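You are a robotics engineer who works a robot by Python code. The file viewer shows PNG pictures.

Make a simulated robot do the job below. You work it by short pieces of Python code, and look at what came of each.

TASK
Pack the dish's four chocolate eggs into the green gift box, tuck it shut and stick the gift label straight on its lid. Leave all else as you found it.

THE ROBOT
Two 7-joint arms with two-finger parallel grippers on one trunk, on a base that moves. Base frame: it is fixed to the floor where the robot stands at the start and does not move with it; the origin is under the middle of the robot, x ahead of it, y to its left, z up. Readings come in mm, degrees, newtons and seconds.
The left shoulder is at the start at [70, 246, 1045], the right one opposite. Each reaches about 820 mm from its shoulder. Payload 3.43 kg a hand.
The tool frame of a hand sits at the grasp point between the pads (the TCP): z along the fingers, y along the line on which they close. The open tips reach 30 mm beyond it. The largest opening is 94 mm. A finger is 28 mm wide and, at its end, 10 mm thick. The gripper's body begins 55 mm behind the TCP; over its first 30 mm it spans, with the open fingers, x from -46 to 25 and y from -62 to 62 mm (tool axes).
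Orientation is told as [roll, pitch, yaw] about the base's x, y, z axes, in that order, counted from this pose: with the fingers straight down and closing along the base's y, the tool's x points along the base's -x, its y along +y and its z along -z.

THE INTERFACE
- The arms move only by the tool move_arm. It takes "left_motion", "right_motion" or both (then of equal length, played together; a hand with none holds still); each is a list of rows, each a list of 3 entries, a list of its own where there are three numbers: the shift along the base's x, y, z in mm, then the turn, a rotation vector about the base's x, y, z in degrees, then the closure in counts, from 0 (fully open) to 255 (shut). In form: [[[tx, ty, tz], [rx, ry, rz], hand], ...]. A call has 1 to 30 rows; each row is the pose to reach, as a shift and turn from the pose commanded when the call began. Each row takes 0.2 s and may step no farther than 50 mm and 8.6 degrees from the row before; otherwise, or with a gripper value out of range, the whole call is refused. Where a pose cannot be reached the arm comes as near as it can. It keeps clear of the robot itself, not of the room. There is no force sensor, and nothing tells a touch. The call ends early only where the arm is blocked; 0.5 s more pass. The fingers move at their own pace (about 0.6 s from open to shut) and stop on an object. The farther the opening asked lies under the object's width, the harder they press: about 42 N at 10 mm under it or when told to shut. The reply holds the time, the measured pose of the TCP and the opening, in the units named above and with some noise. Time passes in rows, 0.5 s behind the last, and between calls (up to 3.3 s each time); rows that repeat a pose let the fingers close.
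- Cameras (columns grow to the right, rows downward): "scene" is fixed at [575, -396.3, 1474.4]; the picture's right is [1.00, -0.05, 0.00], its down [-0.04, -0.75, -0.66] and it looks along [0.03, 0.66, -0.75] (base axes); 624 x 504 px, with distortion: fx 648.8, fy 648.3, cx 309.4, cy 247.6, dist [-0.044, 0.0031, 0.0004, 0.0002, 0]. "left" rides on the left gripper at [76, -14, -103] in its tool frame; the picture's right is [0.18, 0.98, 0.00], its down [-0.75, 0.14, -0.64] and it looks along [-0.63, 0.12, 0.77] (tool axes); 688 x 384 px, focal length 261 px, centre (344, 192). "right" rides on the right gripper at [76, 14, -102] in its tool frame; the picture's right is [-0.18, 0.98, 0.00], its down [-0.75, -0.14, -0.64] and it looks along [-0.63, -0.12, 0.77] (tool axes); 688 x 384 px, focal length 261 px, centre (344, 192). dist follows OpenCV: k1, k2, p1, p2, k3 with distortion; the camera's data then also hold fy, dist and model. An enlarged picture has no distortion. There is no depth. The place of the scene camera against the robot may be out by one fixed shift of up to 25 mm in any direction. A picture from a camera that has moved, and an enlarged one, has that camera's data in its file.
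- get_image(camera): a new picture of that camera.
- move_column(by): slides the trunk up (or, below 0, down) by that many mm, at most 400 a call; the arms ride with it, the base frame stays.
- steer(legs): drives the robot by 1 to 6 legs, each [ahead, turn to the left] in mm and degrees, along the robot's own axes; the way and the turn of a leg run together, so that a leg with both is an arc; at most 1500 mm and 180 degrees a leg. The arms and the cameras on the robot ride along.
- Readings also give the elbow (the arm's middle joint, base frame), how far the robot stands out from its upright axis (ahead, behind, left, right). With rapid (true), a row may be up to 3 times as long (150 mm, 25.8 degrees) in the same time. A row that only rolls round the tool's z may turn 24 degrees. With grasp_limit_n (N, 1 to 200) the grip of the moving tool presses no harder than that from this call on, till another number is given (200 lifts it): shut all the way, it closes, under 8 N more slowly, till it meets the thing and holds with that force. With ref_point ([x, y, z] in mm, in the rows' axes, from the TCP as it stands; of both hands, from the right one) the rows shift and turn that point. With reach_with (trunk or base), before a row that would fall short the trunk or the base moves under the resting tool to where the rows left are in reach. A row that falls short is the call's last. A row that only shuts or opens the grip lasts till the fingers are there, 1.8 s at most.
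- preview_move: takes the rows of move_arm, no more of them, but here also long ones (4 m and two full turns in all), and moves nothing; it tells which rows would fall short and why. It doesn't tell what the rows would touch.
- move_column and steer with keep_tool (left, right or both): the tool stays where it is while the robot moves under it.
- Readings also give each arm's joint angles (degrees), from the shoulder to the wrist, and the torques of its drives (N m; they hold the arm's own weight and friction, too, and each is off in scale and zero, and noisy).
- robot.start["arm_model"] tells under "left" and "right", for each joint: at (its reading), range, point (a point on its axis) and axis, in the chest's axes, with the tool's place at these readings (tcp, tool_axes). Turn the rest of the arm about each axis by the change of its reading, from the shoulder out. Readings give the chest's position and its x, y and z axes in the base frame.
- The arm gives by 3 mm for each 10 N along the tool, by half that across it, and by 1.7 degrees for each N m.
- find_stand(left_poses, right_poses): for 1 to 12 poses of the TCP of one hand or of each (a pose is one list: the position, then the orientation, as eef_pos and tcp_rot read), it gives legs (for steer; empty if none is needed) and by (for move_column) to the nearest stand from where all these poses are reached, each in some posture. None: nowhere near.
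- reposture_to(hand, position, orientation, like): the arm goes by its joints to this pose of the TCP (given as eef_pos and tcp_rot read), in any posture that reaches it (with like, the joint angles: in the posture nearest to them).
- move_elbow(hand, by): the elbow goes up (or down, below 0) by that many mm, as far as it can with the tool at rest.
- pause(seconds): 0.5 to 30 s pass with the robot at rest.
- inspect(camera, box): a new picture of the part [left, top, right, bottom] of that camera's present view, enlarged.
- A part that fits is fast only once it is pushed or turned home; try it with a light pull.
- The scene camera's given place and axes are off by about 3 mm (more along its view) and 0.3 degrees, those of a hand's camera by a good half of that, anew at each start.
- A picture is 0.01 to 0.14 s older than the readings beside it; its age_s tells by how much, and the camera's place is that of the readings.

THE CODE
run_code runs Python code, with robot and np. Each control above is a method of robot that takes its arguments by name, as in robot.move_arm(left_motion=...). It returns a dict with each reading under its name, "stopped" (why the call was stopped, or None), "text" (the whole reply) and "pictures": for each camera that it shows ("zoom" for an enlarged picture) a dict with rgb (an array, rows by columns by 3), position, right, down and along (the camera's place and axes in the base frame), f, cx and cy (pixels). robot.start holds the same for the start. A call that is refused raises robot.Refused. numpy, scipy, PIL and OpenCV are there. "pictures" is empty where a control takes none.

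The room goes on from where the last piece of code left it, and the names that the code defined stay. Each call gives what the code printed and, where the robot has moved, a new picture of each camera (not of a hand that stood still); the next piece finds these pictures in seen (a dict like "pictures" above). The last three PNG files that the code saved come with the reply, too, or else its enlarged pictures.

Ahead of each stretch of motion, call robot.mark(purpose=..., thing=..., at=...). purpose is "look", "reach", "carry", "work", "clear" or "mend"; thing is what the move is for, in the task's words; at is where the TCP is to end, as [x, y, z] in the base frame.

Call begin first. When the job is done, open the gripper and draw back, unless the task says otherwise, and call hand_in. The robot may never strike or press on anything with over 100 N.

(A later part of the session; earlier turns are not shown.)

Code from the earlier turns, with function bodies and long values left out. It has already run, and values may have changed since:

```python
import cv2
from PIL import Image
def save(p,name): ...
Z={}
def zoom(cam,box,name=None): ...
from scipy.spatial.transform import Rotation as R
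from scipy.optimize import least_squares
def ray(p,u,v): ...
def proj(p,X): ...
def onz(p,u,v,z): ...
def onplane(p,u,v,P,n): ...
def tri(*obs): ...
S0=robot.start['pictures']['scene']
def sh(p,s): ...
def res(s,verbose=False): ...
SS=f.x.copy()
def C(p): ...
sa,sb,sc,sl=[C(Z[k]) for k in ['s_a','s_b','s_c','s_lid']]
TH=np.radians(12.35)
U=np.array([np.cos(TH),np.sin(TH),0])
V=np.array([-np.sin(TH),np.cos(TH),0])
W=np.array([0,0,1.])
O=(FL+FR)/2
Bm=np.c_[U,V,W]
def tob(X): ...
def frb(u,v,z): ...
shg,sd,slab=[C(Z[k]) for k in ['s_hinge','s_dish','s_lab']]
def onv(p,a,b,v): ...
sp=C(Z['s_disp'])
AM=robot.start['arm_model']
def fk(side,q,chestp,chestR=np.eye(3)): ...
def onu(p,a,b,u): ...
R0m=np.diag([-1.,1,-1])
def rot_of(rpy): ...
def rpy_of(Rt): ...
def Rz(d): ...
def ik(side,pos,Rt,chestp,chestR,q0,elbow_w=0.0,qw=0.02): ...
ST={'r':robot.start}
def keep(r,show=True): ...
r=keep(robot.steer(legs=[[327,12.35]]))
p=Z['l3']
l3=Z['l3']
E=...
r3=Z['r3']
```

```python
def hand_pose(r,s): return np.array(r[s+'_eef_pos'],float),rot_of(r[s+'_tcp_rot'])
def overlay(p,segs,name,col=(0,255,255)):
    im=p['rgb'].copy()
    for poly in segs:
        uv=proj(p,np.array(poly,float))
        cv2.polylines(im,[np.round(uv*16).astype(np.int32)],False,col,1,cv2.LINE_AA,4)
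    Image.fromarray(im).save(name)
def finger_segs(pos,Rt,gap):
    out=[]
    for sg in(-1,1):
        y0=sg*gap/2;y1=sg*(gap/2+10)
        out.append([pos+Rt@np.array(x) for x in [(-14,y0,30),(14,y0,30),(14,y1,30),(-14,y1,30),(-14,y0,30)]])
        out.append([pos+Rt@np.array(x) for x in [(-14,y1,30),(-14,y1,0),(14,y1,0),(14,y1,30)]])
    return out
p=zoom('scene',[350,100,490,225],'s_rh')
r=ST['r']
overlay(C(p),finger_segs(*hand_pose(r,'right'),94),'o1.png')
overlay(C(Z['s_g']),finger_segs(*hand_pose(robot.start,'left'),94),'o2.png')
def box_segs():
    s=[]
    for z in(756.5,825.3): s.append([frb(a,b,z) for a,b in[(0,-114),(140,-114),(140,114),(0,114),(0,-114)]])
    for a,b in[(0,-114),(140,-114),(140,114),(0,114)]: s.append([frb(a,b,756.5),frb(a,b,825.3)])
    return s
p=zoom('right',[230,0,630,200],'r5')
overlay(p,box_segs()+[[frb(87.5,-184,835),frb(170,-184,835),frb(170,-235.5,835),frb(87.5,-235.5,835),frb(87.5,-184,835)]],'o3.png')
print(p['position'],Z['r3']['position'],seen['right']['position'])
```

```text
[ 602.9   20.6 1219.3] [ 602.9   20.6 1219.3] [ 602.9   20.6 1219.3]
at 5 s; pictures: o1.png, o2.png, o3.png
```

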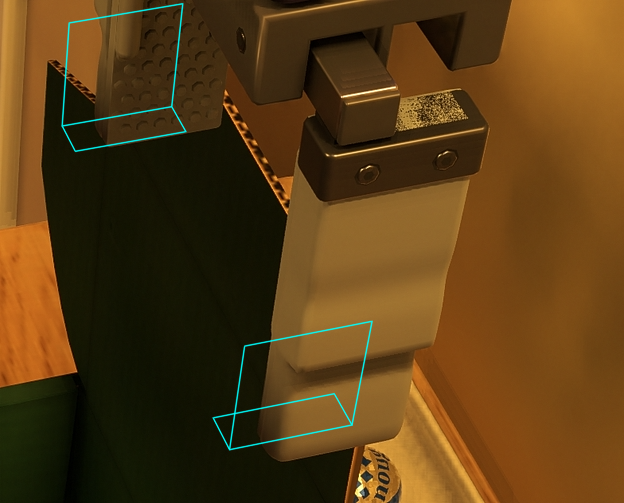

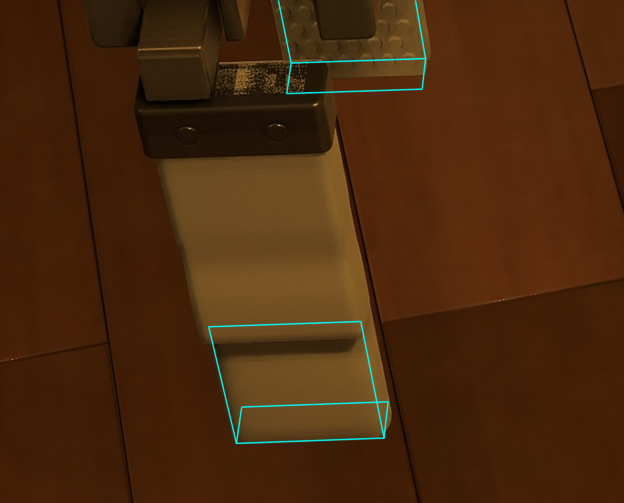

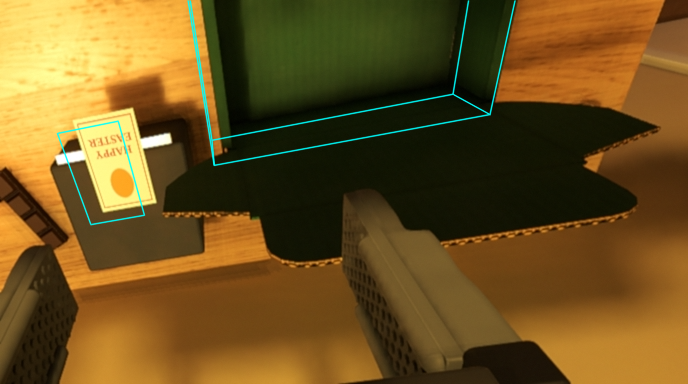

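```python
def tf(p,x,c=np.array([650.,130,0])):
    q=dict(p);M=Rz(x[3])
    q['position']=M@(p['position']-c)+c+x[:3]
    for k in('right','down','along'): q[k]=M@p[k]
    return q
def scn(p,x):
    q=dict(p);M=R.from_rotvec(np.radians(x[3:6])).as_matrix()
    q['position']=p['position']+x[:3]
    for k in('right','down','along'): q[k]=M@p[k]
    return q
# groups: S scene, A start hand cams, B present hand cams
obs={'FLt':[('A','l0',356,193),('A','r1',513,127),('S','s_a',80,127)],
'FLb':[('A','l0',352,120),('A','r1',407,41),('S','s_a',93,290)],
'notch':[('A','l0',156,199),('S','s_a',172,394)],
'BLt':[('A','r1',455,290),('S','s_a',548,38),('B','r4',448,127)],
'BRt':[('S','s_c',290,273),('B','r3',490,143)],
'lab1':[('B','r3',335,68),('S','s_lab',148,180)],'lab2':[('B','r3',376,231),('S','s_lab',463,102)],
'lab3':[('B','r3',285,247),('S','s_lab',554,283)],'lab4':[('B','r3',233,88),('S','s_lab',227,368)],
'dR':[('B','r3',388,247),('S','s_hinge',475,386)],'dL':[('B','r4',652,158),('S','s_lid',136,137)],
'bar':[('B','r3',401,110),('S','s_disp',113,132)],
'red':[('B','l3',133,159),('S','s_dish',306,392)],
'purple':[('B','l3',568,281),('A','r1',552,272)]}
rp,rR=hand_pose(ST['r'],'right')
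def cam(g,n,x):
    if g=='B': return Z[n]
    if g=='A': return tf(Z[n],np.r_[x[6:8],0,x[8]])
    return scn(Z[n],x[:6])
def res(x,vb=False):
    out=[]
    for k,ob in obs.items():
        o2=[(cam(g,n,x),a,b) for g,n,a,b in ob]
        X,e=tri(*o2)
        if vb: print(k,X,e)
        for p,a,b in o2:
            o,d=ray(p,a,b);out+=list(np.cross(X-o,d))
    for loc,(a,b) in [((0,-54,30),(340,451)),((0,47,29),(165,134))]:
        X=rp+rR@np.array(loc);o,d=ray(scn(Z['s_rh'],x[:6]),a,b);out+=list(0.6*np.cross(X-o,d))
        if vb: print('finger',np.cross(X-o,d))
    X=np.array([451.4,197.7-54,941.7]);X=tf({'position':X,'right':U,'down':U,'along':U},np.r_[x[6:8],0,x[8]])['position']
    o,d=ray(scn(Z['s_g'],x[:6]),308,443);out+=list(0.6*np.cross(X-o,d))
    out+=list(x[3:6]*2)+[x[8]*1.5,x[5]*1.0-x[8]*1.0]
    return np.array(out)
f=least_squares(res,np.r_[SS,0,0,0,0,0,0]);np.set_printoptions(precision=2);print(f.x);np.set_printoptions(precision=1);res(f.x,True);XS=f.x.copy()
```

```text
[ 2.43 -4.32 -2.66 -0.43  0.16 -0.2  -5.19  1.86 -0.43]
FLt [553.8 235.1 826.6] [1.  0.9 0.4]
FLb [554.  235.  758.2] [0.1 0.7 0.6]
notch [576.  137.5 827.1] [0.2 0.2]
BLt [686.3 262.4 828.1] [0.8 0.4 1.1]
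BRt [734.4  48.7 824.4] [0.7 0.7]
lab1 [699.8 -26.4 830.1] [0.2 0.2]
lab2 [779.3  -9.2 830.4] [0.1 0.1]
lab3 [790.2 -58.6 829.8] [0.2 0.2]
lab4 [710.7 -75.4 828.7] [0. 0.]
dR [742.1   3.1 928.2] [0.3 0.3]
dL [674.2 303.2 933.4] [0.4 0.4]
bar [718.5   4.2 827.7] [0.2 0.2]
red [795.6 180.1 780.3] [0.3 0.3]
purple [766.7 387.2 777. ] [0.9 0.9]
finger [-1.3  0.  -0.4]
finger [1.6 0.7 1.3]
at 5 s; pictures: none, as the robot has not moved
```

```python
def bright(p,name,g=0.55):
    im=(255*(p['rgb']/255.)**g).astype(np.uint8);Image.fromarray(im).save(name)
p=zoom('right',[325,0,455,90],'r6');bright(p,'o1.png')
p=zoom('right',[465,0,595,90],'r7');bright(p,'o2.png')
p=zoom('left',[330,0,460,125],'l4');bright(p,'o3.png',0.8)
```

```text
at 5 s; pictures: o1.png, o2.png, o3.png
```

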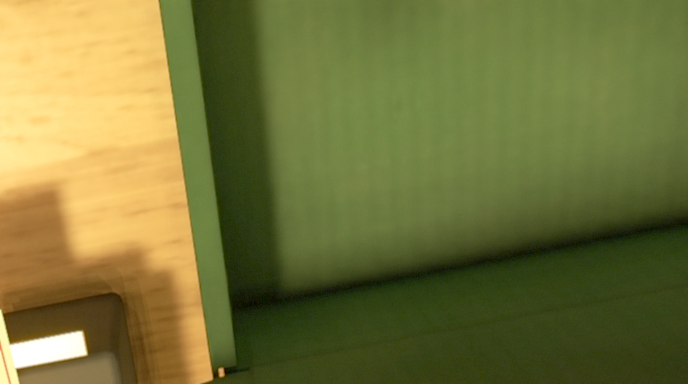

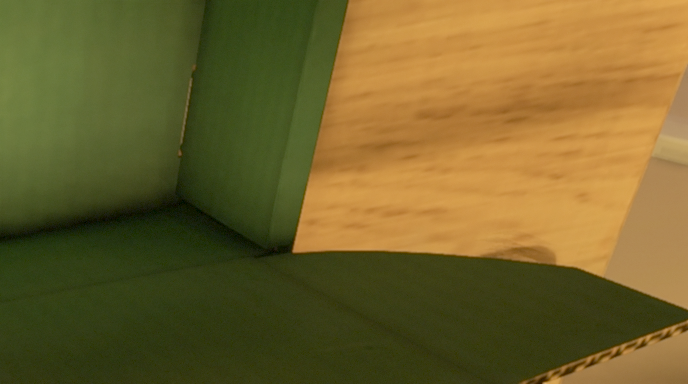

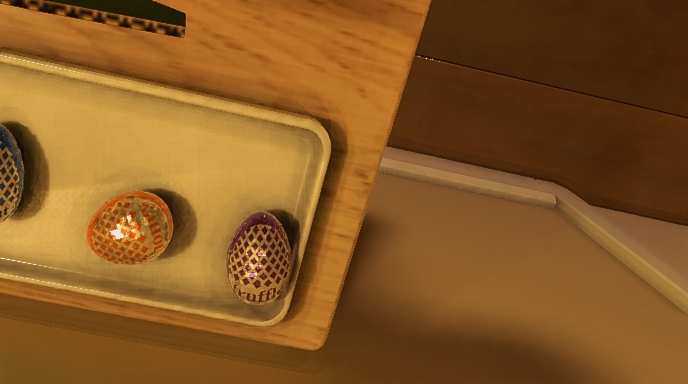

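```python
del obs['BLt'],obs['BRt']
obs['slotL1']=[('B','r7',180,156),('S','s_a',488,237)]
obs['slotL2']=[('B','r7',194,66),('S','s_a',398,255)]
obs['inR']=[('B','r6',236,366),('S','s_c',265,251)]
obs['tback']=[('B','l4',322,352),('S','s_dish',228,44)]
f=least_squares(res,XS);np.set_printoptions(precision=2);print(f.x);np.set_printoptions(precision=1);res(f.x,True);XS=f.x.copy()
def C(p): return scn(p,XS[:6]) if abs(p['position'][2]-1474.4)<0.5 else p
sa,sb,sc,sl,shg,sd,slab,sp=[C(Z[k]) for k in ['s_a','s_b','s_c','s_lid','s_hinge','s_dish','s_lab','s_disp']]
zr=826
FL=onz(sa,80,127,zr);BL=onz(sa,548,38,zr);FR=onz(sb,165,326,zr);BR=onz(sc,290,273,zr)
print('rim',FL,BL,FR,BR,np.linalg.norm(FL-FR),np.linalg.norm(FL-BL),np.linalg.norm(FR-BR))
for a,b in [(FR,FL),(BR,BL),(FL,BL),(FR,BR)]:
    d=b-a; print(np.degrees(np.arctan2(d[1],d[0])))
print('r cam rim',onz(Z['r6'],160,0,zr),onz(Z['r6'],213,376,zr),onz(Z['r7'],350,0,zr),onz(Z['r7'],293,251,zr))
```

```text
[ 1.86 -4.62  1.34 -0.77  0.09 -0.17 -5.01 -1.59 -0.15]
FLt [553.7 231.3 826.4] [0.9 0.8 0.4]
FLb [554.  231.2 757.8] [0.1 0.5 0.4]
notch [576.  133.8 827.4] [0.1 0.1]
lab1 [700.9 -26.9 825.8] [0.1 0.1]
lab2 [781.3  -9.5 826.1] [0.1 0.1]
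lab3 [792.3 -59.4 825.8] [0.1 0.1]
lab4 [711.9 -76.4 824.7] [0.1 0.1]
dR [743.4   2.9 925.5] [0.3 0.3]
dL [676.2 312.7 923.6] [0.1 0.1]
bar [719.9   4.  823.2] [0.2 0.2]
red [796.8 179.3 776.9] [0.2 0.2]
purple [767.5 387.  775.6] [0.2 0.2]
slotL1 [672.9 257.3 745.7] [0.1 0.1]
slotL2 [645.2 250.9 746.4] [0.1 0.1]
inR [731.   56.5 820. ] [0. 0.]
tback [809.8 453.8 748.4] [0.1 0.1]
finger [-1.8 -0.2 -0.8]
finger [1.1 0.7 1.1]
rim [553.3 232.  826. ] [686.7 260.1 826. ] [600.1  16.1 826. ] [735.1  44.8 826. ] 220.9091879431544 136.24860302043612 138.05087801131745
102.21128422273115
102.6795345208572
11.889198185517106
11.994230881527885
r cam rim [628.5  25.7 826. ] [732.7  48.3 826. ] [621.  250.3 826. ] [686.1 264.3 826. ]
at 5 s; pictures: none, as the robot has not moved
```

```python
def mount(p,x):
    q=dict(p);Cm=np.c_[p['right'],p['down'],p['along']]
    q['position']=p['position']+Cm@x[:3]
    Cn=Cm@R.from_rotvec(np.radians(x[3:6])).as_matrix()
    q['right'],q['down'],q['along']=Cn.T
    return q
PR={'sc':(np.zeros(6),[15,15,15,.3,.3,.3]),'ml':(np.zeros(6),[1.2,1.2,1.5,.17,.17,.17]),'mr':(np.zeros(6),[1.2,1.2,1.5,.17,.17,.17]),
    'AB':(np.zeros(4),[10,10,0.7,0.4]),'box':(np.array([577,124,12.2,138,224,69.]),[30,30,3,30,30,30]),'zt':(np.array([756.]),[30]),'zl':(np.array([832.]),[30])}
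def cam2(g,n,P):
    p=Z[n]
    if g=='S': return scn(p,P['sc'])
    p=mount(p,P['ml'] if n[0]=='l' else P['mr'])
    return tf(p,P['AB']) if g=='A' else p
def bx(P,a,b,c):
    x,y,t,D,Wd,H=P['box'];return np.array([x,y,P['zt'][0]])+Rz(t)@np.array([a*D,b*Wd/2,c*H])
OB=dict(obs)
OB['FRt']=[('S','s_b',165,326)];OB['FRb']=[('S','s_b',168,477)];OB['BRt']=[('S','s_c',290,273)];OB['BRb']=[('S','s_c',262,411)]
OB['tc']=[('A','l0',645,62),('S','S0',231,178)];Z['S0']=S0
MOD={'FLt':(0,1,1),'FLb':(0,1,0),'FRt':(0,-1,1),'FRb':(0,-1,0),'BRt':(1,-1,1),'BRb':(1,-1,0)}
ZC={'notch':lambda P:P['zt'][0]+P['box'][5],'inR':lambda P:P['zt'][0]+P['box'][5],'slotL1':lambda P:P['zt'][0]+3,'slotL2':lambda P:P['zt'][0]+3,'tback':lambda P:P['zt'][0]-1,'tc':lambda P:P['zt'][0]-1,
    'red':lambda P:P['zt'][0]+21,'purple':lambda P:P['zt'][0]+21}
for k in('lab1','lab2','lab3','lab4'): ZC[k]=lambda P:P['zl'][0]
LINES=[('B','r6',160,0,-1),('B','r6',213,376,-1),('B','r7',350,0,1),('B','r7',293,251,1),('S','s_a',548,38,1)]
FING=[('S','s_rh',340,451,rp+rR@np.array((0,-54,30)),'B'),('S','s_rh',165,134,rp+rR@np.array((0,47,29)),'B'),('S','s_g',308,443,np.array([451.4,197.7-54,941.7]),'A')]
def unpack(x):
    P={};i=0
    for k,(m,s) in PR.items(): P[k]=x[i:i+len(m)];i+=len(m)
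    return P
def resB(x,vb=False):
    P=unpack(x);out=[]
    for k,(m,s) in PR.items(): out+=list((P[k]-m)/np.array(s)*0.6)
    for k,ob in OB.items():
        o2=[(cam2(g,n,P),a,b) for g,n,a,b in ob]
        if k in MOD: X=bx(P,*MOD[k])
        elif k in ZC:
            z=ZC[k](P);X=np.mean([onz(p,a,b,z) for p,a,b in o2],0)
        else: X=tri(*o2)[0]
        w=0.4 if k in('tc','tback','red','purple') else 1
        es=[]
        for p,a,b in o2:
            o,d=ray(p,a,b);e=np.cross(X-o,d);out+=list(w*e);es.append(np.linalg.norm(e))
        if vb: print(k,X,np.array(es))
    for g,n,a,b,sg in LINES:
        X=onz(cam2(g,n,P),a,b,P['zt'][0]+P['box'][5]);e=(X-bx(P,0,sg,1))@Rz(P['box'][2])[:,1];out.append(e)
        if vb: print('line',round(e,1))
    for g,n,a,b,X,fr in FING:
        if fr=='A': X=tf({'position':X,'right':U,'down':U,'along':U},P['AB'])['position']
        o,d=ray(cam2(g,n,P),a,b);e=np.cross(X-o,d);out+=list(0.4*e)
        if vb: print('finger',e)
    return np.array(out)
x0=np.concatenate([m for m,s in PR.values()])
f=least_squares(resB,x0);resB(f.x,True);PP=unpack(f.x);XB=f.x
for k in PP: print(k,np.round(PP[k],2).tolist())
```

```text
FLt [554.3 236.2 828.5] [0.4 0.1 0.5]
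FLb [554.3 236.2 760.9] [0.4 0.7 0.6]
notch [576.5 139.3 828.5] [0.2 0.1]
lab1 [699.5 -25.1 833.4] [0.1 0.1]
lab2 [778.6  -7.8 833.4] [0.3 0.3]
lab3 [789.2 -57.  833.4] [0.3 0.3]
lab4 [710.1 -74.  833.4] [0.4 0.4]
dR [741.7   3.9 930.3] [0.3 0.3]
dL [674.  304.6 934.3] [0.3 0.3]
bar [718.1   5.3 831.2] [0.2 0.2]
red [794.6 181.9 781.9] [0.7 0.6]
purple [764.2 386.5 781.9] [1.5 1.4]
slotL1 [670.4 249.5 763.9] [0.5 0.4]
slotL2 [643.6 243.7 763.9] [0.4 0.3]
inR [728.8  56.9 828.5] [0. 0.]
tback [805.6 450.5 759.9] [0.3 0.2]
FRt [601.1  20.7 828.5] [0.3]
FRb [601.1  20.7 760.9] [0.3]
BRt [734.6  49.8 828.5] [0.4]
BRb [734.6  49.8 760.9] [0.5]
tc [490.5 382.9 759.9] [1.3 1. ]
line -0.1
line -0.1
line -0.1
line -0.1
line 0.0
finger [-1.  -0.2 -0.5]
finger [1.7 0.5 1. ]
finger [-1.6 -0.6 -0.3]
sc [5.39, -3.01, -8.26, -0.1, 0.21, -0.01]
ml [0.1, -0.35, 0.34, 0.01, 0.04, 0.05]
mr [0.25, 0.5, -1.0, -0.06, 0.1, 0.02]
AB [-3.17, 3.32, 0.1, -0.21]
box [577.68, 128.43, 12.27, 136.62, 220.47, 67.59]
zt [760.89]
zl [833.38]
at 5 s; pictures: none, as the robot has not moved
```

```python
def setbox(x,y,t):
    global O,TH,U,V,Bm
    TH=np.radians(t);U=np.array([np.cos(TH),np.sin(TH),0]);V=np.array([-np.sin(TH),np.cos(TH),0]);O=np.array([x,y,0.]);Bm=np.c_[U,V,W]
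setbox(*PP['box'][:3])
def C(p): return scn(p,PP['sc'])
def CL(p): return mount(p,PP['ml'])
def CR(p): return mount(p,PP['mr'])
sa,sb,sc,sl,shg,sd,slab,sp=[C(Z[k]) for k in ['s_a','s_b','s_c','s_lid','s_hinge','s_dish','s_lab','s_disp']]
l3=CL(Z['l3']);l4=CL(Z['l4'])
for k,v in E.items():
    c=[tob(onz(l3,a,b,782)) for a,b in v];d=c[1]-c[0]
    print(k,(c[0]+c[1])/2,'len',np.linalg.norm(d).round(1),'wid',np.linalg.norm(c[3]-c[2]).round(1),'ang',np.degrees(np.arctan2(d[1],d[0])).round(1))
print('dish rim outer',[tob(onz(l4,a,b,776)) for a,b in [(330,150),(290,305),(255,325),(100,297),(310,118)]])
print('dish rim inner',[tob(onz(l4,a,b,776)) for a,b in [(322,150),(288,295),(255,320),(100,292)]])
print('wall',tob(onz(l4,400,151,0)),tob(onz(l4,540,178,0)),[tob(onz(l4,556,205,z)) for z in (80,100,120)])
X,e=tri((l4,556,205),(cam2('A','l2',PP),346,82));print(tob(X),e)
print('table back',tob(onz(l4,100,312,761)),tob(onz(l4,300,348,761)))
print('dust',tob([741.7,3.9,930.3]),tob([674,304.6,934.3]), 'dL by l',tob(onz(l4,186,37,931)),tob(onz(l4,186,28,931)))
print('tuck top',[tob(tri((CR(Z['r4']),a,b),(sl,c,d))[0]) for a,b,c,d in [(612,268,226,49),(190,331,428,390)]])
print('label',[tob(onz(slab,a,b,833.4)) for a,b in [(148,180),(463,102),(554,283),(227,368)]])
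print('dish scene',[tob(onz(sd,a,b,776)) for a,b in [(438,428),(310,468),(222,62)]],tob(onz(sd,315,488,761)), 'l3 right rim',tob(onz(l3,50,150,776)))
```

```text
red [224.4   5.5 782. ] len 46.6 wid 37.0 ang 6.9
blue [224.2  68.6 782. ] len 46.3 wid 35.8 ang -1.1
orange [237. 142. 782.] len 46.5 wid 35.9 ang 114.4
purple [239.1 212.  782. ] len 47.8 wid 34.5 ang 8.8
dish rim outer [array([182.3, 234.9, 776. ]), array([261.4, 236.2, 776. ]), array([276.2, 219.7, 776. ]), array([277. , 130.8, 776. ]), array([170.7, 221.1, 776. ])]
dish rim inner [array([183.1, 231. , 776. ]), array([256.2, 233.6, 776. ]), array([273.4, 219. , 776. ]), array([274.2, 130.5, 776. ])]
wall [295.1 480.    0. ] [290.4 683.6   0. ] [array([304.9, 684.7,  80. ]), array([301.4, 675.3, 100. ]), array([298. , 665.9, 120. ])]
[297.2 671.9 117.2] [4.5 4.5]
table back [291.3 131.3 761. ] [290.6 252.1 761. ]
dust [ 133.8 -156.5  930.3] [131.6 151.7 934.3] dL by l [135.3 152.8 931. ] [133.1 152.4 931. ]
tuck top [array([ 130.2,   72.1, 1025. ]), array([ 130.6,  -84.7, 1024.7])]
label [array([  86.4, -175.9,  833.4]), array([ 167.1, -175.6,  833.4]), array([ 166.9, -226.1,  833.4]), array([  86.4, -226.4,  833.4])]
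dish scene [array([274.2, -23.6, 776. ]), array([210.6, -29.7, 776. ]), array([273.8, 235.7, 776. ])] [215.3 -30.2 761. ] l3 right rim [228.2 -33.4 776. ]
at 5 s; pictures: none, as the robot has not moved
```

```python
def chest(r): return np.array(r['chest position'],float),np.array(r['chest axes'],float).T
def toolR(zb,xb):
    z=np.array(zb,float);z/=np.linalg.norm(z);x=np.array(xb,float);x-=z*(x@z);x/=np.linalg.norm(x)
    return Bm@np.c_[x,np.cross(z,x),z]
def ik_all(side,pos,Rt,cp,cR,n=40,seed=0):
    rng=np.random.default_rng(seed);lo,hi=np.array(AM[side]['range']).T;out=[]
    for i in range(n):
        q,e=ik(side,pos,Rt,cp,cR,rng.uniform(lo,hi),qw=0.002)
        if e<1: out.append((q,tob(fk(side,q,cp,cR)[2][3])))
    out.sort(key=lambda a:a[1][2]);return out
cp,cR=chest(ST['r']);print(tob(cp))
s=np.sqrt(.5)
for nm,pos,zb,xb in [('flap up',(134,-135,925),(0,s,-s),(0,s,s)),('folded up',(97,-98,925),(s,0,-s),(s,0,s)),('low up',(35,-98,860),(1,0,0),(0,0,1)),('label camL',(75,-201,835),(1,0,0),(0,1,0))]:
    print(nm)
    sol=ik_all('right',frb(*pos),toolR(zb,xb),cp,cR,24)
    for q,el in sol[::max(1,len(sol)//7)]: print('  ',q.round(0),el.round(0))
```

```text
[-268.6  -37.8 1194. ]
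flap up
   [ 19.  50. 145. 122.  61.  80. -69.] [-110. -495. 1014.]
   [ 30.  58. 131. 122. -71. -69. 153.] [ -93. -517. 1055.]
   [ 45.  63. 115. 122.  80.  60. -63.] [ -77. -528. 1093.]
   [ 83.  64.  74. 122. -59. -43. 140.] [ -47. -531. 1167.]
   [115.  51.  37. 122. -30. -25. 112.] [ -12. -499. 1257.]
   [125.  40.  24. 122.   8. -21.  79.] [   6. -461. 1303.]
   [ 128.   34.   20.  122. -162.   23. -130.] [  13. -437. 1324.]
   [ 133.   19.   11.  122. -132.   33. -158.] [  24. -374. 1359.]
   [134. -21.  -7. 122. 113. -74.  38.] [  17. -183. 1362.]
folded up
   [-21.   2. 137. 138. -69.  98.  -0.] [-283. -276.  916.]
   [  2.  22. 125. 138. -63. 117.  13.] [-172. -371.  918.]
   [-27.  -3. 138. 138. -69.  92.  -3.] [-306. -249.  926.]
   [ 10.  27. 119. 138. -60. 122.  18.] [-134. -393.  932.]
   [ -31.   -8.  139.  138.  162.  -87. -134.] [-323. -226.  938.]
   [ 50.  36.  90. 138. -41. 128.  45.] [  -6. -431. 1033.]
   [  58.   36.   84.  138. -126. -127.  -38.] [  14. -430. 1058.]
   [ 63.  35.  80. 138. -32. 125.  56.] [  25. -428. 1074.]
   [ 64.  35.  79. 138. -31. 125.  57.] [  27. -427. 1078.]
   [  69.   34.   75.  138. -121. -124.  -32.] [  39. -423. 1098.]
   [ 82.  31.  66. 138. -17. 119.  74.] [  61. -408. 1144.]
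   [134. -11.  40. 138.  29.  71. 142.] [  20. -207. 1372.]
   [142. -21.  40. 138.  33.  61. 154.] [ -19. -162. 1388.]
low up
   [  -5.   33.  102.  116. -119.   96.   69.] [-214. -419.  937.]
   [-19.  29. 116. 116. 105. -82. -57.] [-271. -403.  939.]
   [   3.   34.   94.  116.  128. -104.  -49.] [-181. -423.  939.]
   [   4.   34.   94.  116. -118.  104.   66.] [-179. -423.  939.]
   [   7.   35.   90.  116.  132. -108.  -47.] [-165. -424.  941.]
   [  11.   34.   87.  116.  135. -111.  -44.] [-152. -423.  943.]
   [  12.   34.   85.  116. -117.  113.   62.] [-146. -423.  944.]
   [-34.  20. 131. 116.  85. -64. -59.] [-339. -363.  952.]
   [  31.   31.   67.  116.  162. -135.  -26.] [ -73. -407.  962.]
   [ -41.   14.  137.  116. -136.   56.   93.] [-369. -335.  964.]
   [-50.   4. 145. 116.  53. -45. -49.] [-402. -286.  987.]
label camL
   [ -36.   31.  145.  117.   88.  -57. -139.] [-329. -420.  973.]
   [ 147.  145.  -39.  117. -120.   62.    8.] [-312. -435.  973.]
   [ -10.   48.  115.  117. -113.   85.   -2.] [-223. -483.  983.]
   [  13.   52.   90.  117.  134. -102. -124.] [-152. -493.  997.]
   [  29.   50.   73.  117.  146. -114. -116.] [-105. -488. 1009.]
   [  38.   48.   63.  117. -109.  122.  -14.] [ -77. -481. 1017.]
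   [  61.   33.   37.  117. -162. -155.  -74.] [  11. -426. 1050.]
at 5 s; pictures: none, as the robot has not moved
```

```python
from scipy.interpolate import PchipInterpolator
CMD={};GRIP={'left':0,'right':0}
def sync(*sides):
    for s in sides or('left','right'): CMD[s]=hand_pose(ST['r'],s)
sync()
def g_of(gap): return int(round(np.clip(255*(1-gap/94.),0,255)))
def Ry(d): return R.from_euler('y',d,degrees=True).as_matrix()
def Rx(d): return R.from_euler('x',d,degrees=True).as_matrix()
def downR(psi,lean=0,side=0): return Bm@Rx(side)@Ry(-lean)@Rz(psi)@R0m   # lean>0: top of the hand toward the robot
def curve(side,wps,v=40,w=7.5):
    p0,Q0=CMD[side];P=[p0]+[np.array(x[0],float) for x in wps];Qs=[Q0]+[x[1] for x in wps]
    G=[GRIP[side]]
    for x in wps: G.append(x[2] if len(x)>2 and x[2] is not None else G[-1])
    t=[0]
    for i in range(1,len(P)):
        a=np.degrees(R.from_matrix(Qs[i]@Qs[i-1].T).magnitude());vv=wps[i-1][3] if len(wps[i-1])>3 else v
        t.append(t[-1]+max(np.linalg.norm(P[i]-P[i-1])/vv,a/w,1e-2))
    t=np.array(t);fp=PchipInterpolator(t,np.array([tob(p) for p in P]))
    from scipy.spatial.transform import Slerp
    fr=Slerp(t,R.from_matrix(np.array(Qs)))
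    return t[-1],lambda s:(frb(*fp(s*t[-1])),fr(np.clip(s*t[-1],0,t[-1])).as_matrix(),np.interp(s*t[-1],t,G))
def ease(n,k=2):
    w=np.minimum(np.minimum(np.arange(1,n+1),np.arange(n,0,-1))/(k+1.),1);return np.cumsum(w)/w.sum()
def rows_of(side,poses):
    p0,Q0=CMD[side]
    return [[(p-p0).round(2).tolist(),np.degrees(R.from_matrix(Q@Q0.T).as_rotvec()).round(3).tolist(),int(round(g))] for p,Q,g in poses]
def okrows(side,poses):
    pp,QQ=CMD[side]
    for p,Q,g in poses:
        if np.linalg.norm(p-pp)>49 or np.degrees(R.from_matrix(Q@QQ.T).magnitude())>8.45: return False
        pp,QQ=p,Q
    return True
def plan(left=None,right=None,v=40,w=7.5,n=None,k=2):
    cs={s:curve(s,x,v,w) for s,x in(('left',left),('right',right)) if x}
    n=n or int(np.ceil(max(c[0] for c in cs.values())))+k
    while True:
        out={s:[c[1](a) for a in ease(n,k)] for s,c in cs.items()}
        if all(okrows(s,x) for s,x in out.items()): return out
        n+=1
def preview(pl):
    r=robot.preview_move(**{s+'_motion':rows_of(s,x[:30]) for s,x in pl.items()});print(len(list(pl.values())[0]),'rows:',r['text'])
def play(pl,show=True,**kw):
    n=len(list(pl.values())[0]);m=int(np.ceil(n/30));cut=np.linspace(0,n,m+1).round().astype(int)
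    for a,b in zip(cut[:-1],cut[1:]):
        r=robot.move_arm(**{s+'_motion':rows_of(s,x[a:b]) for s,x in pl.items()},**kw)
        ST['r']=r
        for s,x in pl.items(): CMD[s]=(x[b-1][0],x[b-1][1]);GRIP[s]=int(round(x[b-1][2]))
        errs={s:(np.linalg.norm(hand_pose(r,s)[0]-CMD[s][0]).round(1),np.degrees(R.from_matrix(hand_pose(r,s)[1]@CMD[s][1].T).magnitude()).round(1)) for s in pl}
        if r['stopped'] or 'short' in r['text'] or any(e[0]>8 for e in errs.values()):
            print(r['text']);keep(r);raise RuntimeError('stopped '+str(errs))
    keep(r,show);print('err',errs);return r
def go(left=None,right=None,v=40,w=7.5,n=None,k=2,show=True,**kw): return play(plan(left,right,v,w,n,k),show,**kw)
s=np.sqrt(.5)
pl=plan(left=[(frb(225,212,1060),downR(0,3),g_of(75)),(frb(239,212,900),downR(0,6),g_of(56))],
        right=[(frb(85,-230,1070),downR(-45,0,20),g_of(70)),(frb(100,-290,960),toolR((0,s,-s),(0,s,s)),g_of(40))])
preview(pl)
print(tob(O+downR(-90,0,45)[:,2]),tob(O+downR(-90,0,45)[:,0]))
```

```text
16 rows: every row is in reach
[-0.   0.7 -0.7] [-0.   0.7  0.7]
at 5 s; pictures: scene
```

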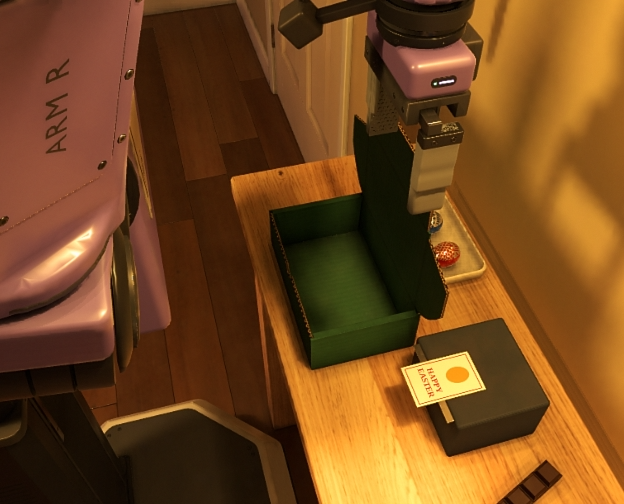

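```python
robot.mark(purpose='reach',thing='purple chocolate egg',at=frb(239,212,900).round().tolist())
r=play(pl)
p=zoom('left',[230,0,480,200],'l5')
```

```text
t 8.6 stopped None
left box [243.  214.6 898.8] rpy [-0.2 -6.  12.3] gap 56.0 q [131.4  15.    9.5 104.3 -30.8 -30.9  36.6] elbow [  32.7  281.4 1358. ]
right box [ 100.2 -291.8  958.2] rpy [  0.   45.2 -78. ] gap 40.1 q [148.3 104.1  18.5 124.9 -43.4 -78.1 131. ] elbow [-200.4 -566.2 1125.3]
err {'left': (np.float64(4.9), np.float64(0.2)), 'right': (np.float64(2.5), np.float64(0.3))}
at 9 s; pictures: scene, right, left, 035_zoom.png
```

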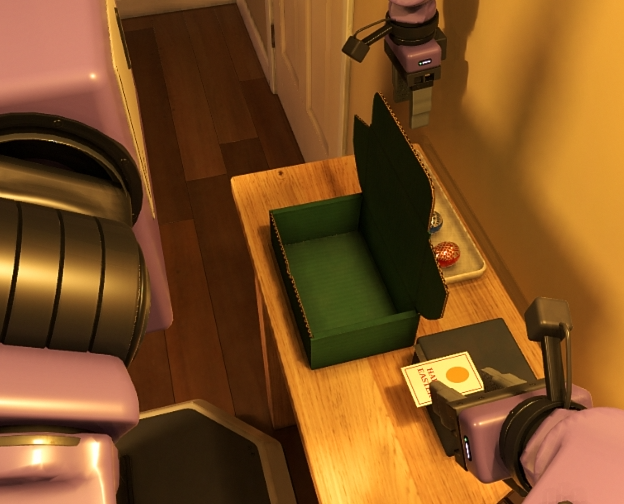

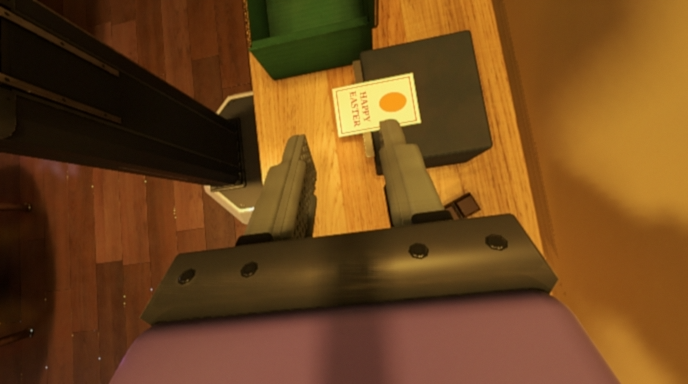

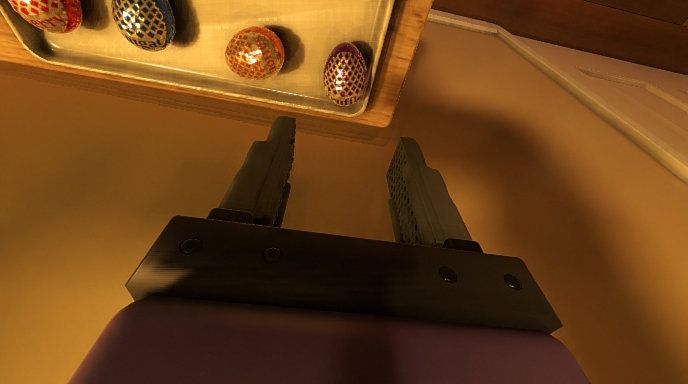

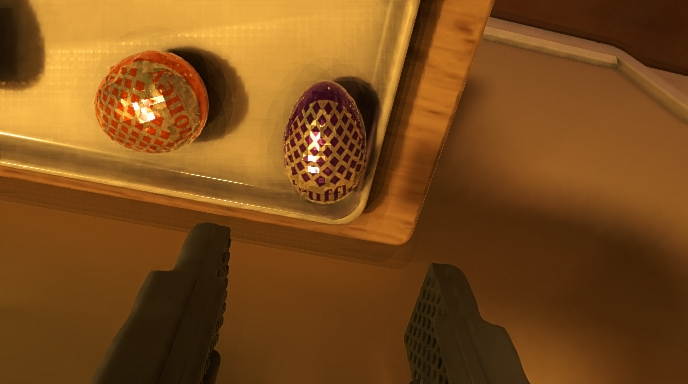

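```python
print(ST['r']['text'])
l5=CL(Z['l5'])
for z in (779,782,785):
    for k,v in {'purple':[(332,81),(320,204),(284,143),(366,146)],'orange':[(95,110),(208,96),(148,50),(155,153)]}.items():
        c=[tob(onz(l5,a,b,z)) for a,b in v];d=c[1]-c[0]
        print(z,k,(c[0]+c[1])/2,(c[2]+c[3])/2,'len',np.linalg.norm(d).round(1),'wid',np.linalg.norm(c[3]-c[2]).round(1),'ang',np.degrees(np.arctan2(d[1],d[0])).round(1))
print('rim',[tob(onz(l5,a,b,776)) for a,b in [(420,0),(408,0),(368,200),(300,222),(100,188)]])
print('table corner',tob(onz(l5,402,245,761)),tob(onz(l5,100,197,761)))
p=zoom('scene',[330,0,470,140],'s_l1')
overlay(C(p),finger_segs(*hand_pose(ST['r'],'left'),56),'o1.png')
p=zoom('right',[230,0,500,180],'r8')
def box_segs():
    s=[];D,Wd=136.6,110.2
    for z in(761,828.5): s.append([frb(a,b,z) for a,b in[(0,-Wd),(D,-Wd),(D,Wd),(0,Wd),(0,-Wd)]])
    for a,b in[(0,-Wd),(D,-Wd),(D,Wd),(0,Wd)]: s.append([frb(a,b,761),frb(a,b,828.5)])
    return s
overlay(CR(p),box_segs()+[[frb(a,b,833.4) for a,b in[(86.4,-175.9),(167.1,-175.6),(166.9,-226.1),(86.4,-226.4),(86.4,-175.9)]]],'o2.png')
```

```text
time_s: 8.6
left_eef_pos: [769.5, 389.8, 898.8]
left_tcp_rot: [-0.2, -6.0, 12.3]
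left_finger_gap: 56.0
left_joint angles: [131.4, 15.0, 9.5, 104.3, -30.8, -30.9, 36.6]
left_joint torques: [14.1, -1.04, 2.59, -4.47, 0.14, -0.01, 0.05]
left_elbow: [549.8, 410.3, 1358.0]
right_eef_pos: [737.6, -135.4, 958.2]
right_tcp_rot: [0.0, 45.2, -78.0]
right_finger_gap: 40.1
right_joint angles: [148.3, 104.1, 18.5, 124.9, -43.4, -78.1, 131.0]
right_joint torques: [5.96, -8.22, 8.58, 2.46, 0.56, 0.44, 0.01]
right_elbow: [502.2, -467.4, 1125.3]
left joints allow a turn about the tool's z of: [240.0, -200.0]
right joints allow a turn about the tool's z of: [40.0, -330.0]
trunk travel left (down, up): [-774.0, 66.0]
robot x, y, heading: [322.8, 35.7, 12.2]
stands out: [547.0, 272.0, 379.0, 603.0]
chest position: [326.8, 35.0, 1194.6]
chest axes: [[0.9765, 0.2153, 0.0001], [-0.2153, 0.9765, 0.0002], [-0.0001, -0.0002, 1.0]]
779 purple [241.9 212.1 779. ] [240.6 211.7 779. ] len 50.6 wid 34.1 ang 5.2
779 orange [238.1 141.1 779. ] [238.8 141.4 779. ] len 46.6 wid 38.5 ang 107.4
782 purple [240.7 212.  782. ] [239.4 211.5 782. ] len 49.9 wid 33.6 ang 5.2
782 orange [236.9 141.9 782. ] [237.6 142.2 782. ] len 45.9 wid 37.9 ang 107.4
785 purple [239.5 211.8 785. ] [238.2 211.4 785. ] len 49.2 wid 33.1 ang 5.2
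785 orange [235.8 142.7 785. ] [236.4 143.  785. ] len 45.3 wid 37.4 ang 107.4
rim [array([186.6, 235.1, 776. ]), array([187.4, 231. , 776. ]), array([262.4, 235.8, 776. ]), array([279.5, 207. , 776. ]), array([280.6, 115.4, 776. ])]
table corner [290.7 262.  761. ] [294.1 108.9 761. ]
at 9 s; pictures: o1.png, o2.png
```

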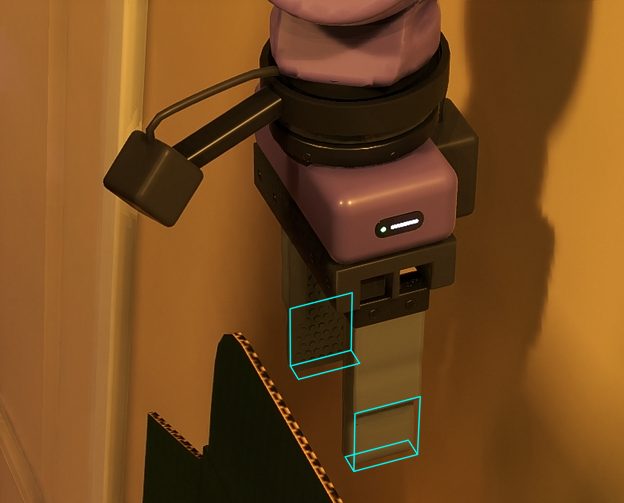

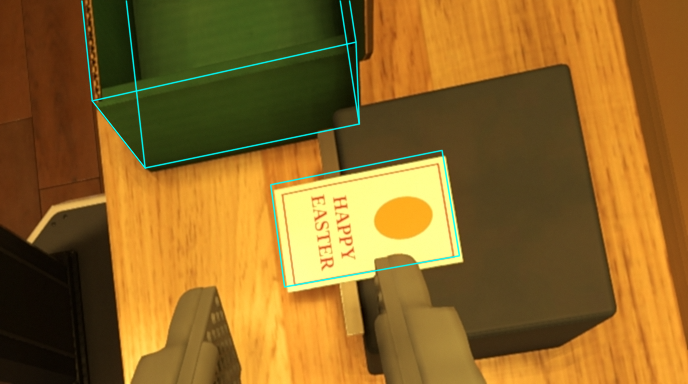

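```python
def curve(side,wps,v=40,w=7.5):
    from scipy.spatial.transform import Slerp
    p0,Q0=CMD[side];P=[p0]+[np.array(x[0],float) for x in wps];Qs=[Q0]+[x[1] for x in wps]
    G=[GRIP[side]]
    for x in wps: G.append(x[2] if len(x)>2 and x[2] is not None else G[-1])
    t=[0]
    for i in range(1,len(P)):
        a=np.degrees(R.from_matrix(Qs[i]@Qs[i-1].T).magnitude());vv=wps[i-1][3] if len(wps[i-1])>3 else v
        t.append(t[-1]+max(np.linalg.norm(P[i]-P[i-1])/vv,a/w,1e-2))
    t=np.array(t);fp=PchipInterpolator(t,np.array([tob(p) for p in P]))
    fr=Slerp(t,R.from_matrix(np.array(Qs)))
    def f(s):
        tt=np.clip(s*t[-1],0,t[-1])
        return frb(*fp(tt)),fr(tt).as_matrix(),G[int(np.clip(np.searchsorted(t,tt-1e-9),1,len(G)-1))]
    return t[-1],f
sync()
robot.mark(purpose='reach',thing='purple chocolate egg',at=frb(238,200.5,805).round().tolist())
Q=downR(-3,4)
r=go(left=[(frb(238,212,835),Q,g_of(46),30),(frb(238,212,813),Q,None,12),(frb(238,200.5,812.5),Q,g_of(40),5),(frb(238,200.5,805),Q,None,5)],k=1)
p=zoom('left',[230,60,480,260],'l6')
```

```text
t 10.9 stopped None
left box [236.5 198.  803.4] rpy [ 0.4 -4.1  9.2] gap 40.1 q [115.2   9.5   9.6  95.4 -33.1 -23.2  34.4] elbow [  76.   252.1 1290.3]
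right box [ 100.5 -291.7  958.1] rpy [  0.   45.1 -77.9] gap 40.1 q [148.3 104.1  18.5 124.9 -43.4 -78.1 131.1] elbow [-201.4 -566.6 1122.9]
err {'left': (np.float64(3.3), np.float64(0.2))}
at 11 s; pictures: scene, left, 040_zoom.png
```

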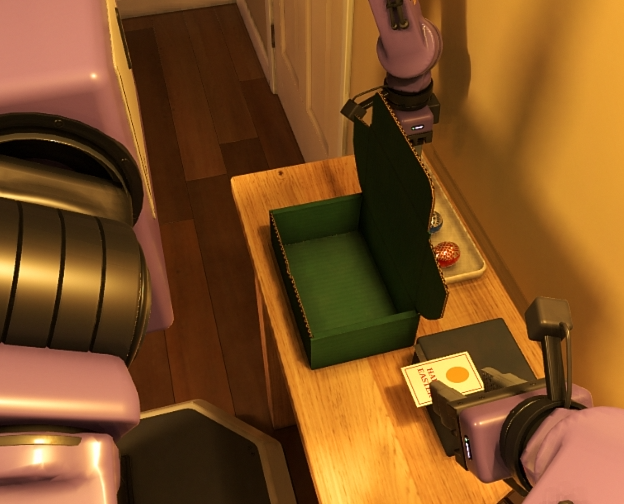

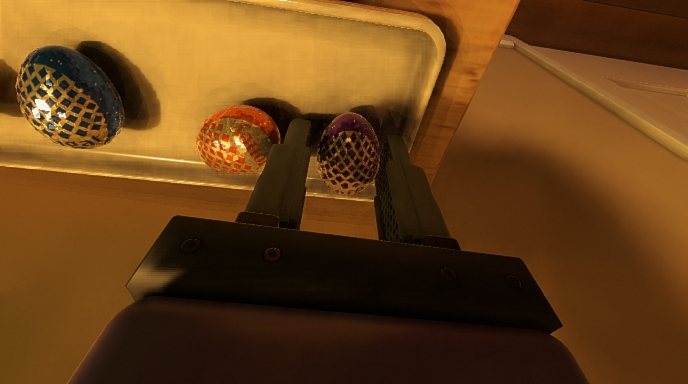

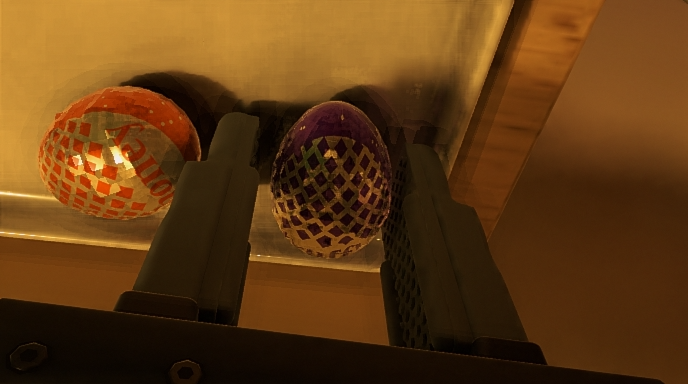

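```python
def grip(side,g,n=1,**kw):
    r=robot.move_arm(**{side+'_motion':[[[0,0,0],[0,0,0],int(g)]]*n},**kw);ST['r']=r;GRIP[side]=int(g)
    print('gap',r[side+'_finger_gap'],tob(r[side+'_eef_pos']),r['stopped']);return r
r=grip('left',255,grasp_limit_n=10)
assert 30<r['left_finger_gap']<40
sync('left')
robot.mark(purpose='carry',thing='purple chocolate egg',at=frb(44,52,805).round().tolist())
Q=downR(0,4)
r=go(left=[(frb(234,206,845),Q,255,25),(frb(190,232,885),Q),(frb(100,232,890),Q),(frb(50,175,890),Q),(frb(43,70,880),Q),(frb(43,52,840),Q,None,25),(frb(43,52,805),Q,None,18)],v=40,k=1)
p=zoom('left',[200,0,520,260],'l7')
```

```text
gap 33.9 [236.1 197.9 803.3] None
t 15.7 stopped None
left box [ 42.5  51.5 805.9] rpy [ 0.  -3.7 12.3] gap 0.3 q [ 116.8   -2.6   28.7  125.5 -102.1  -31.2  134.3] elbow [  72.3  182.4 1299.8]
right box [ 100.5 -291.7  958.1] rpy [  0.   45.1 -78. ] gap 40.1 q [148.3 104.1  18.5 124.9 -43.4 -78.  131. ] elbow [-201.4 -566.6 1122.9]
err {'left': (np.float64(1.1), np.float64(0.3))}
at 16 s; pictures: scene, left, 044_zoom.png
```

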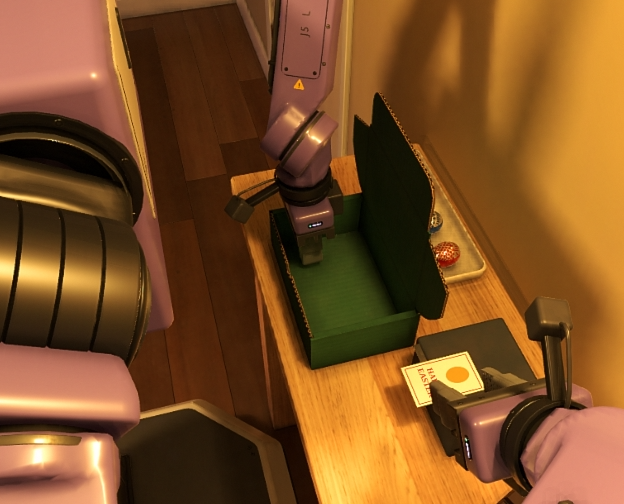

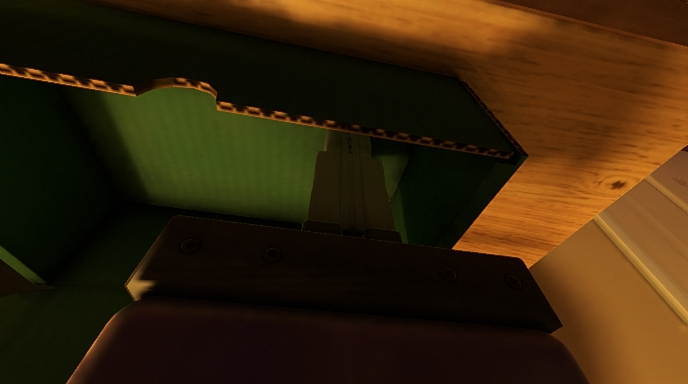

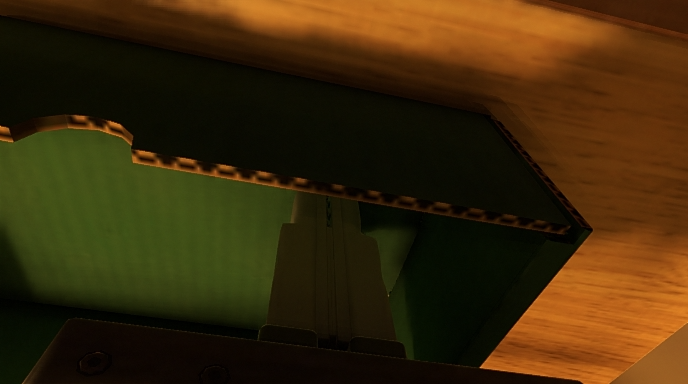

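```python
p=zoom('scene',[200,130,400,380],'s1');bright(p,'o1.png',0.7)
p=zoom('scene',[380,130,500,290],'s2');bright(p,'o2.png',0.8)
p=robot.get_image(camera='scene')['pictures']['scene'];Image.fromarray((255*(p['rgb']/255.)**0.55).astype(np.uint8)).resize((1248,1008),Image.LANCZOS).save('o3.png')
```

```text
at 16 s; pictures: o1.png, o2.png, o3.png
```

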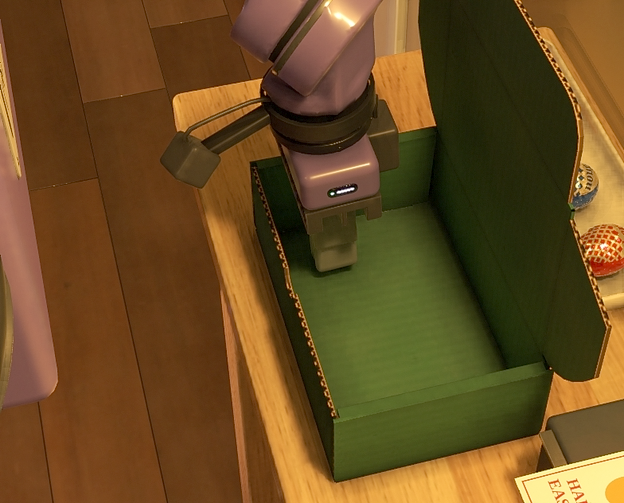

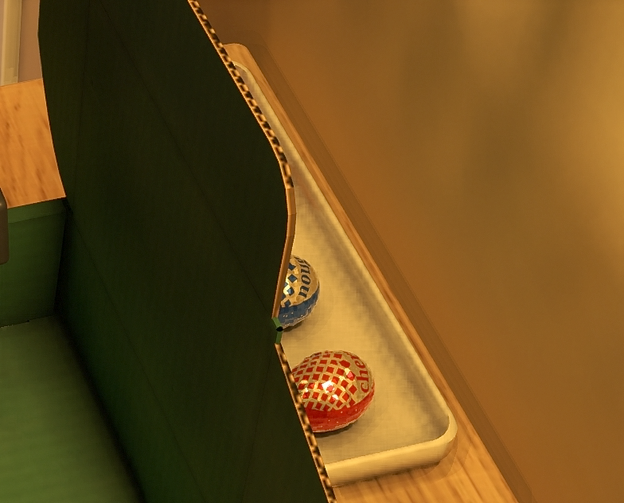

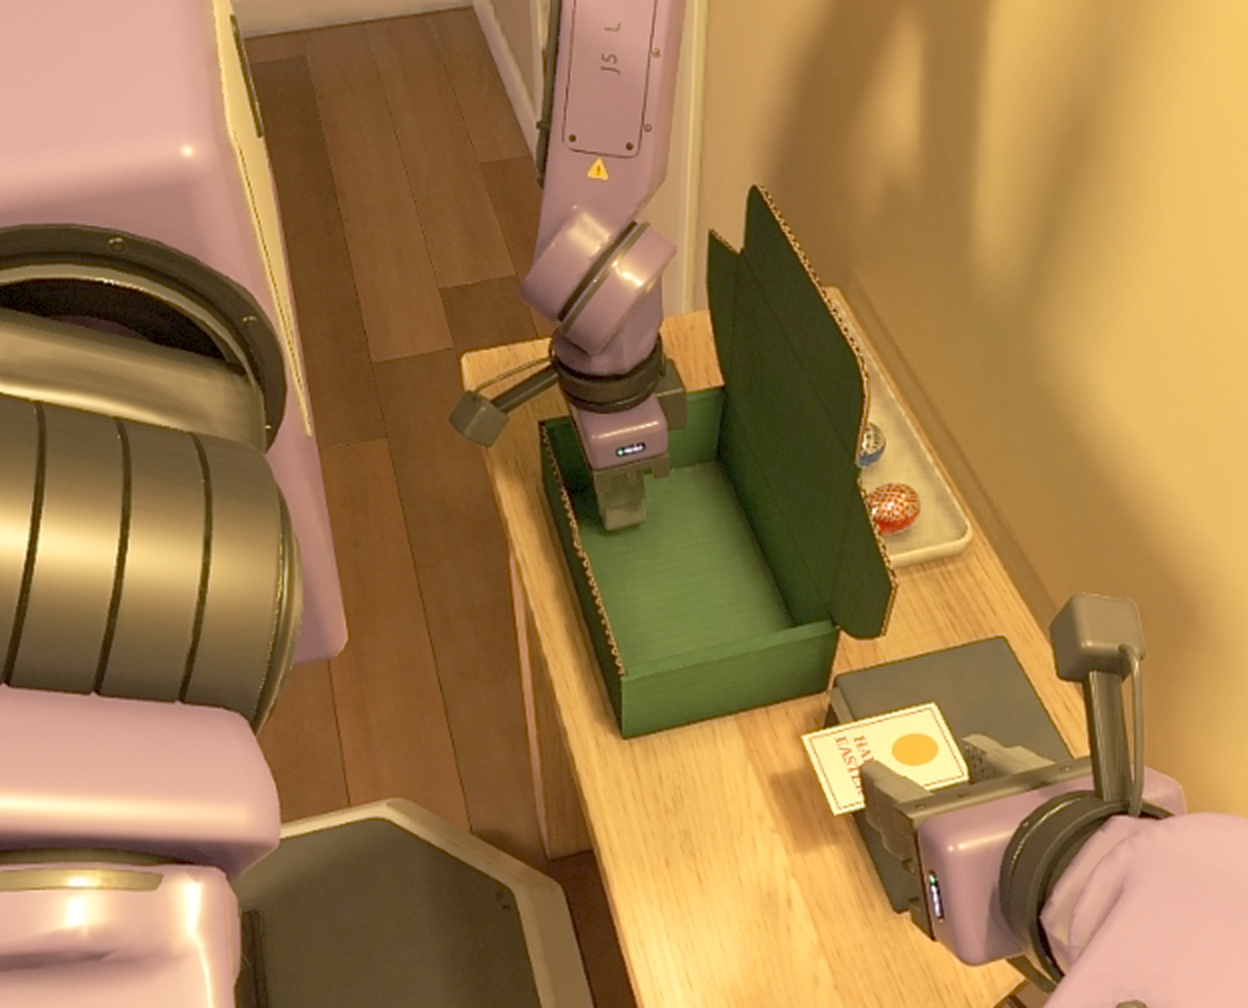

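```python
l6=CL(Z['l6'])
for z in (776,779,782,785): print(z,tob(onz(l6,331,180,z)),tob(onz(l6,118,152,z)))
robot.mark(purpose='mend',thing='purple chocolate egg',at=frb(225,212,920).round().tolist())
Q=downR(0,4)
r=go(left=[(frb(43,60,865),Q,255,30),(frb(50,175,900),Q,g_of(50)),(frb(110,232,915),Q),(frb(222,215,920),Q)],v=42,k=1)
```

```text
776 [240.4 200.4 776. ] [239.1 138.9 776. ]
779 [238.3 200.1 779. ] [237.  140.1 779. ]
782 [236.2 199.8 782. ] [234.9 141.3 782. ]
785 [234.  199.4 785. ] [232.8 142.5 785. ]
t 18.7 stopped None
left box [223.  217.  918.4] rpy [-0.1 -3.7 12.2] gap 49.8 q [132.2  30.6  19.4 108.4 -49.1 -46.   54.5] elbow [  10.4  349.7 1345.3]
right box [ 100.3 -291.5  958.3] rpy [  0.   45.1 -77.9] gap 40.1 q [148.3 104.1  18.5 124.9 -43.4 -78.1 131. ] elbow [-201.4 -566.6 1122.9]
err {'left': (np.float64(2.8), np.float64(0.3))}
at 19 s; pictures: scene, left
```

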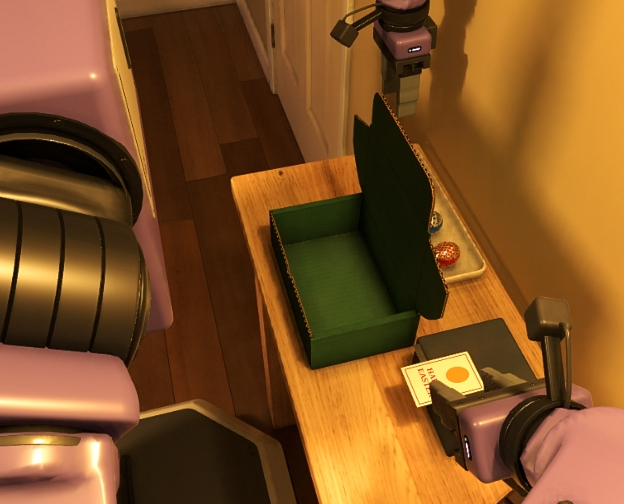

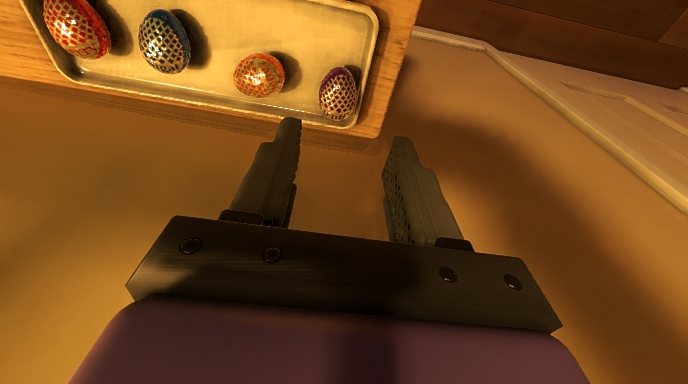

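```python
p=zoom('left',[215,20,400,150],'l8');l8=CL(p)
p=zoom('left',[30,0,215,110],'l9');l9=CL(p)
p=zoom('left',[240,100,460,250],'l10');bright(p,'o1.png',0.5)
Image.fromarray(Z['l8']['rgb']).save('o2.png');Image.fromarray(Z['l9']['rgb']).save('o3.png')
```

```text
at 19 s; pictures: o1.png, o2.png, o3.png
```

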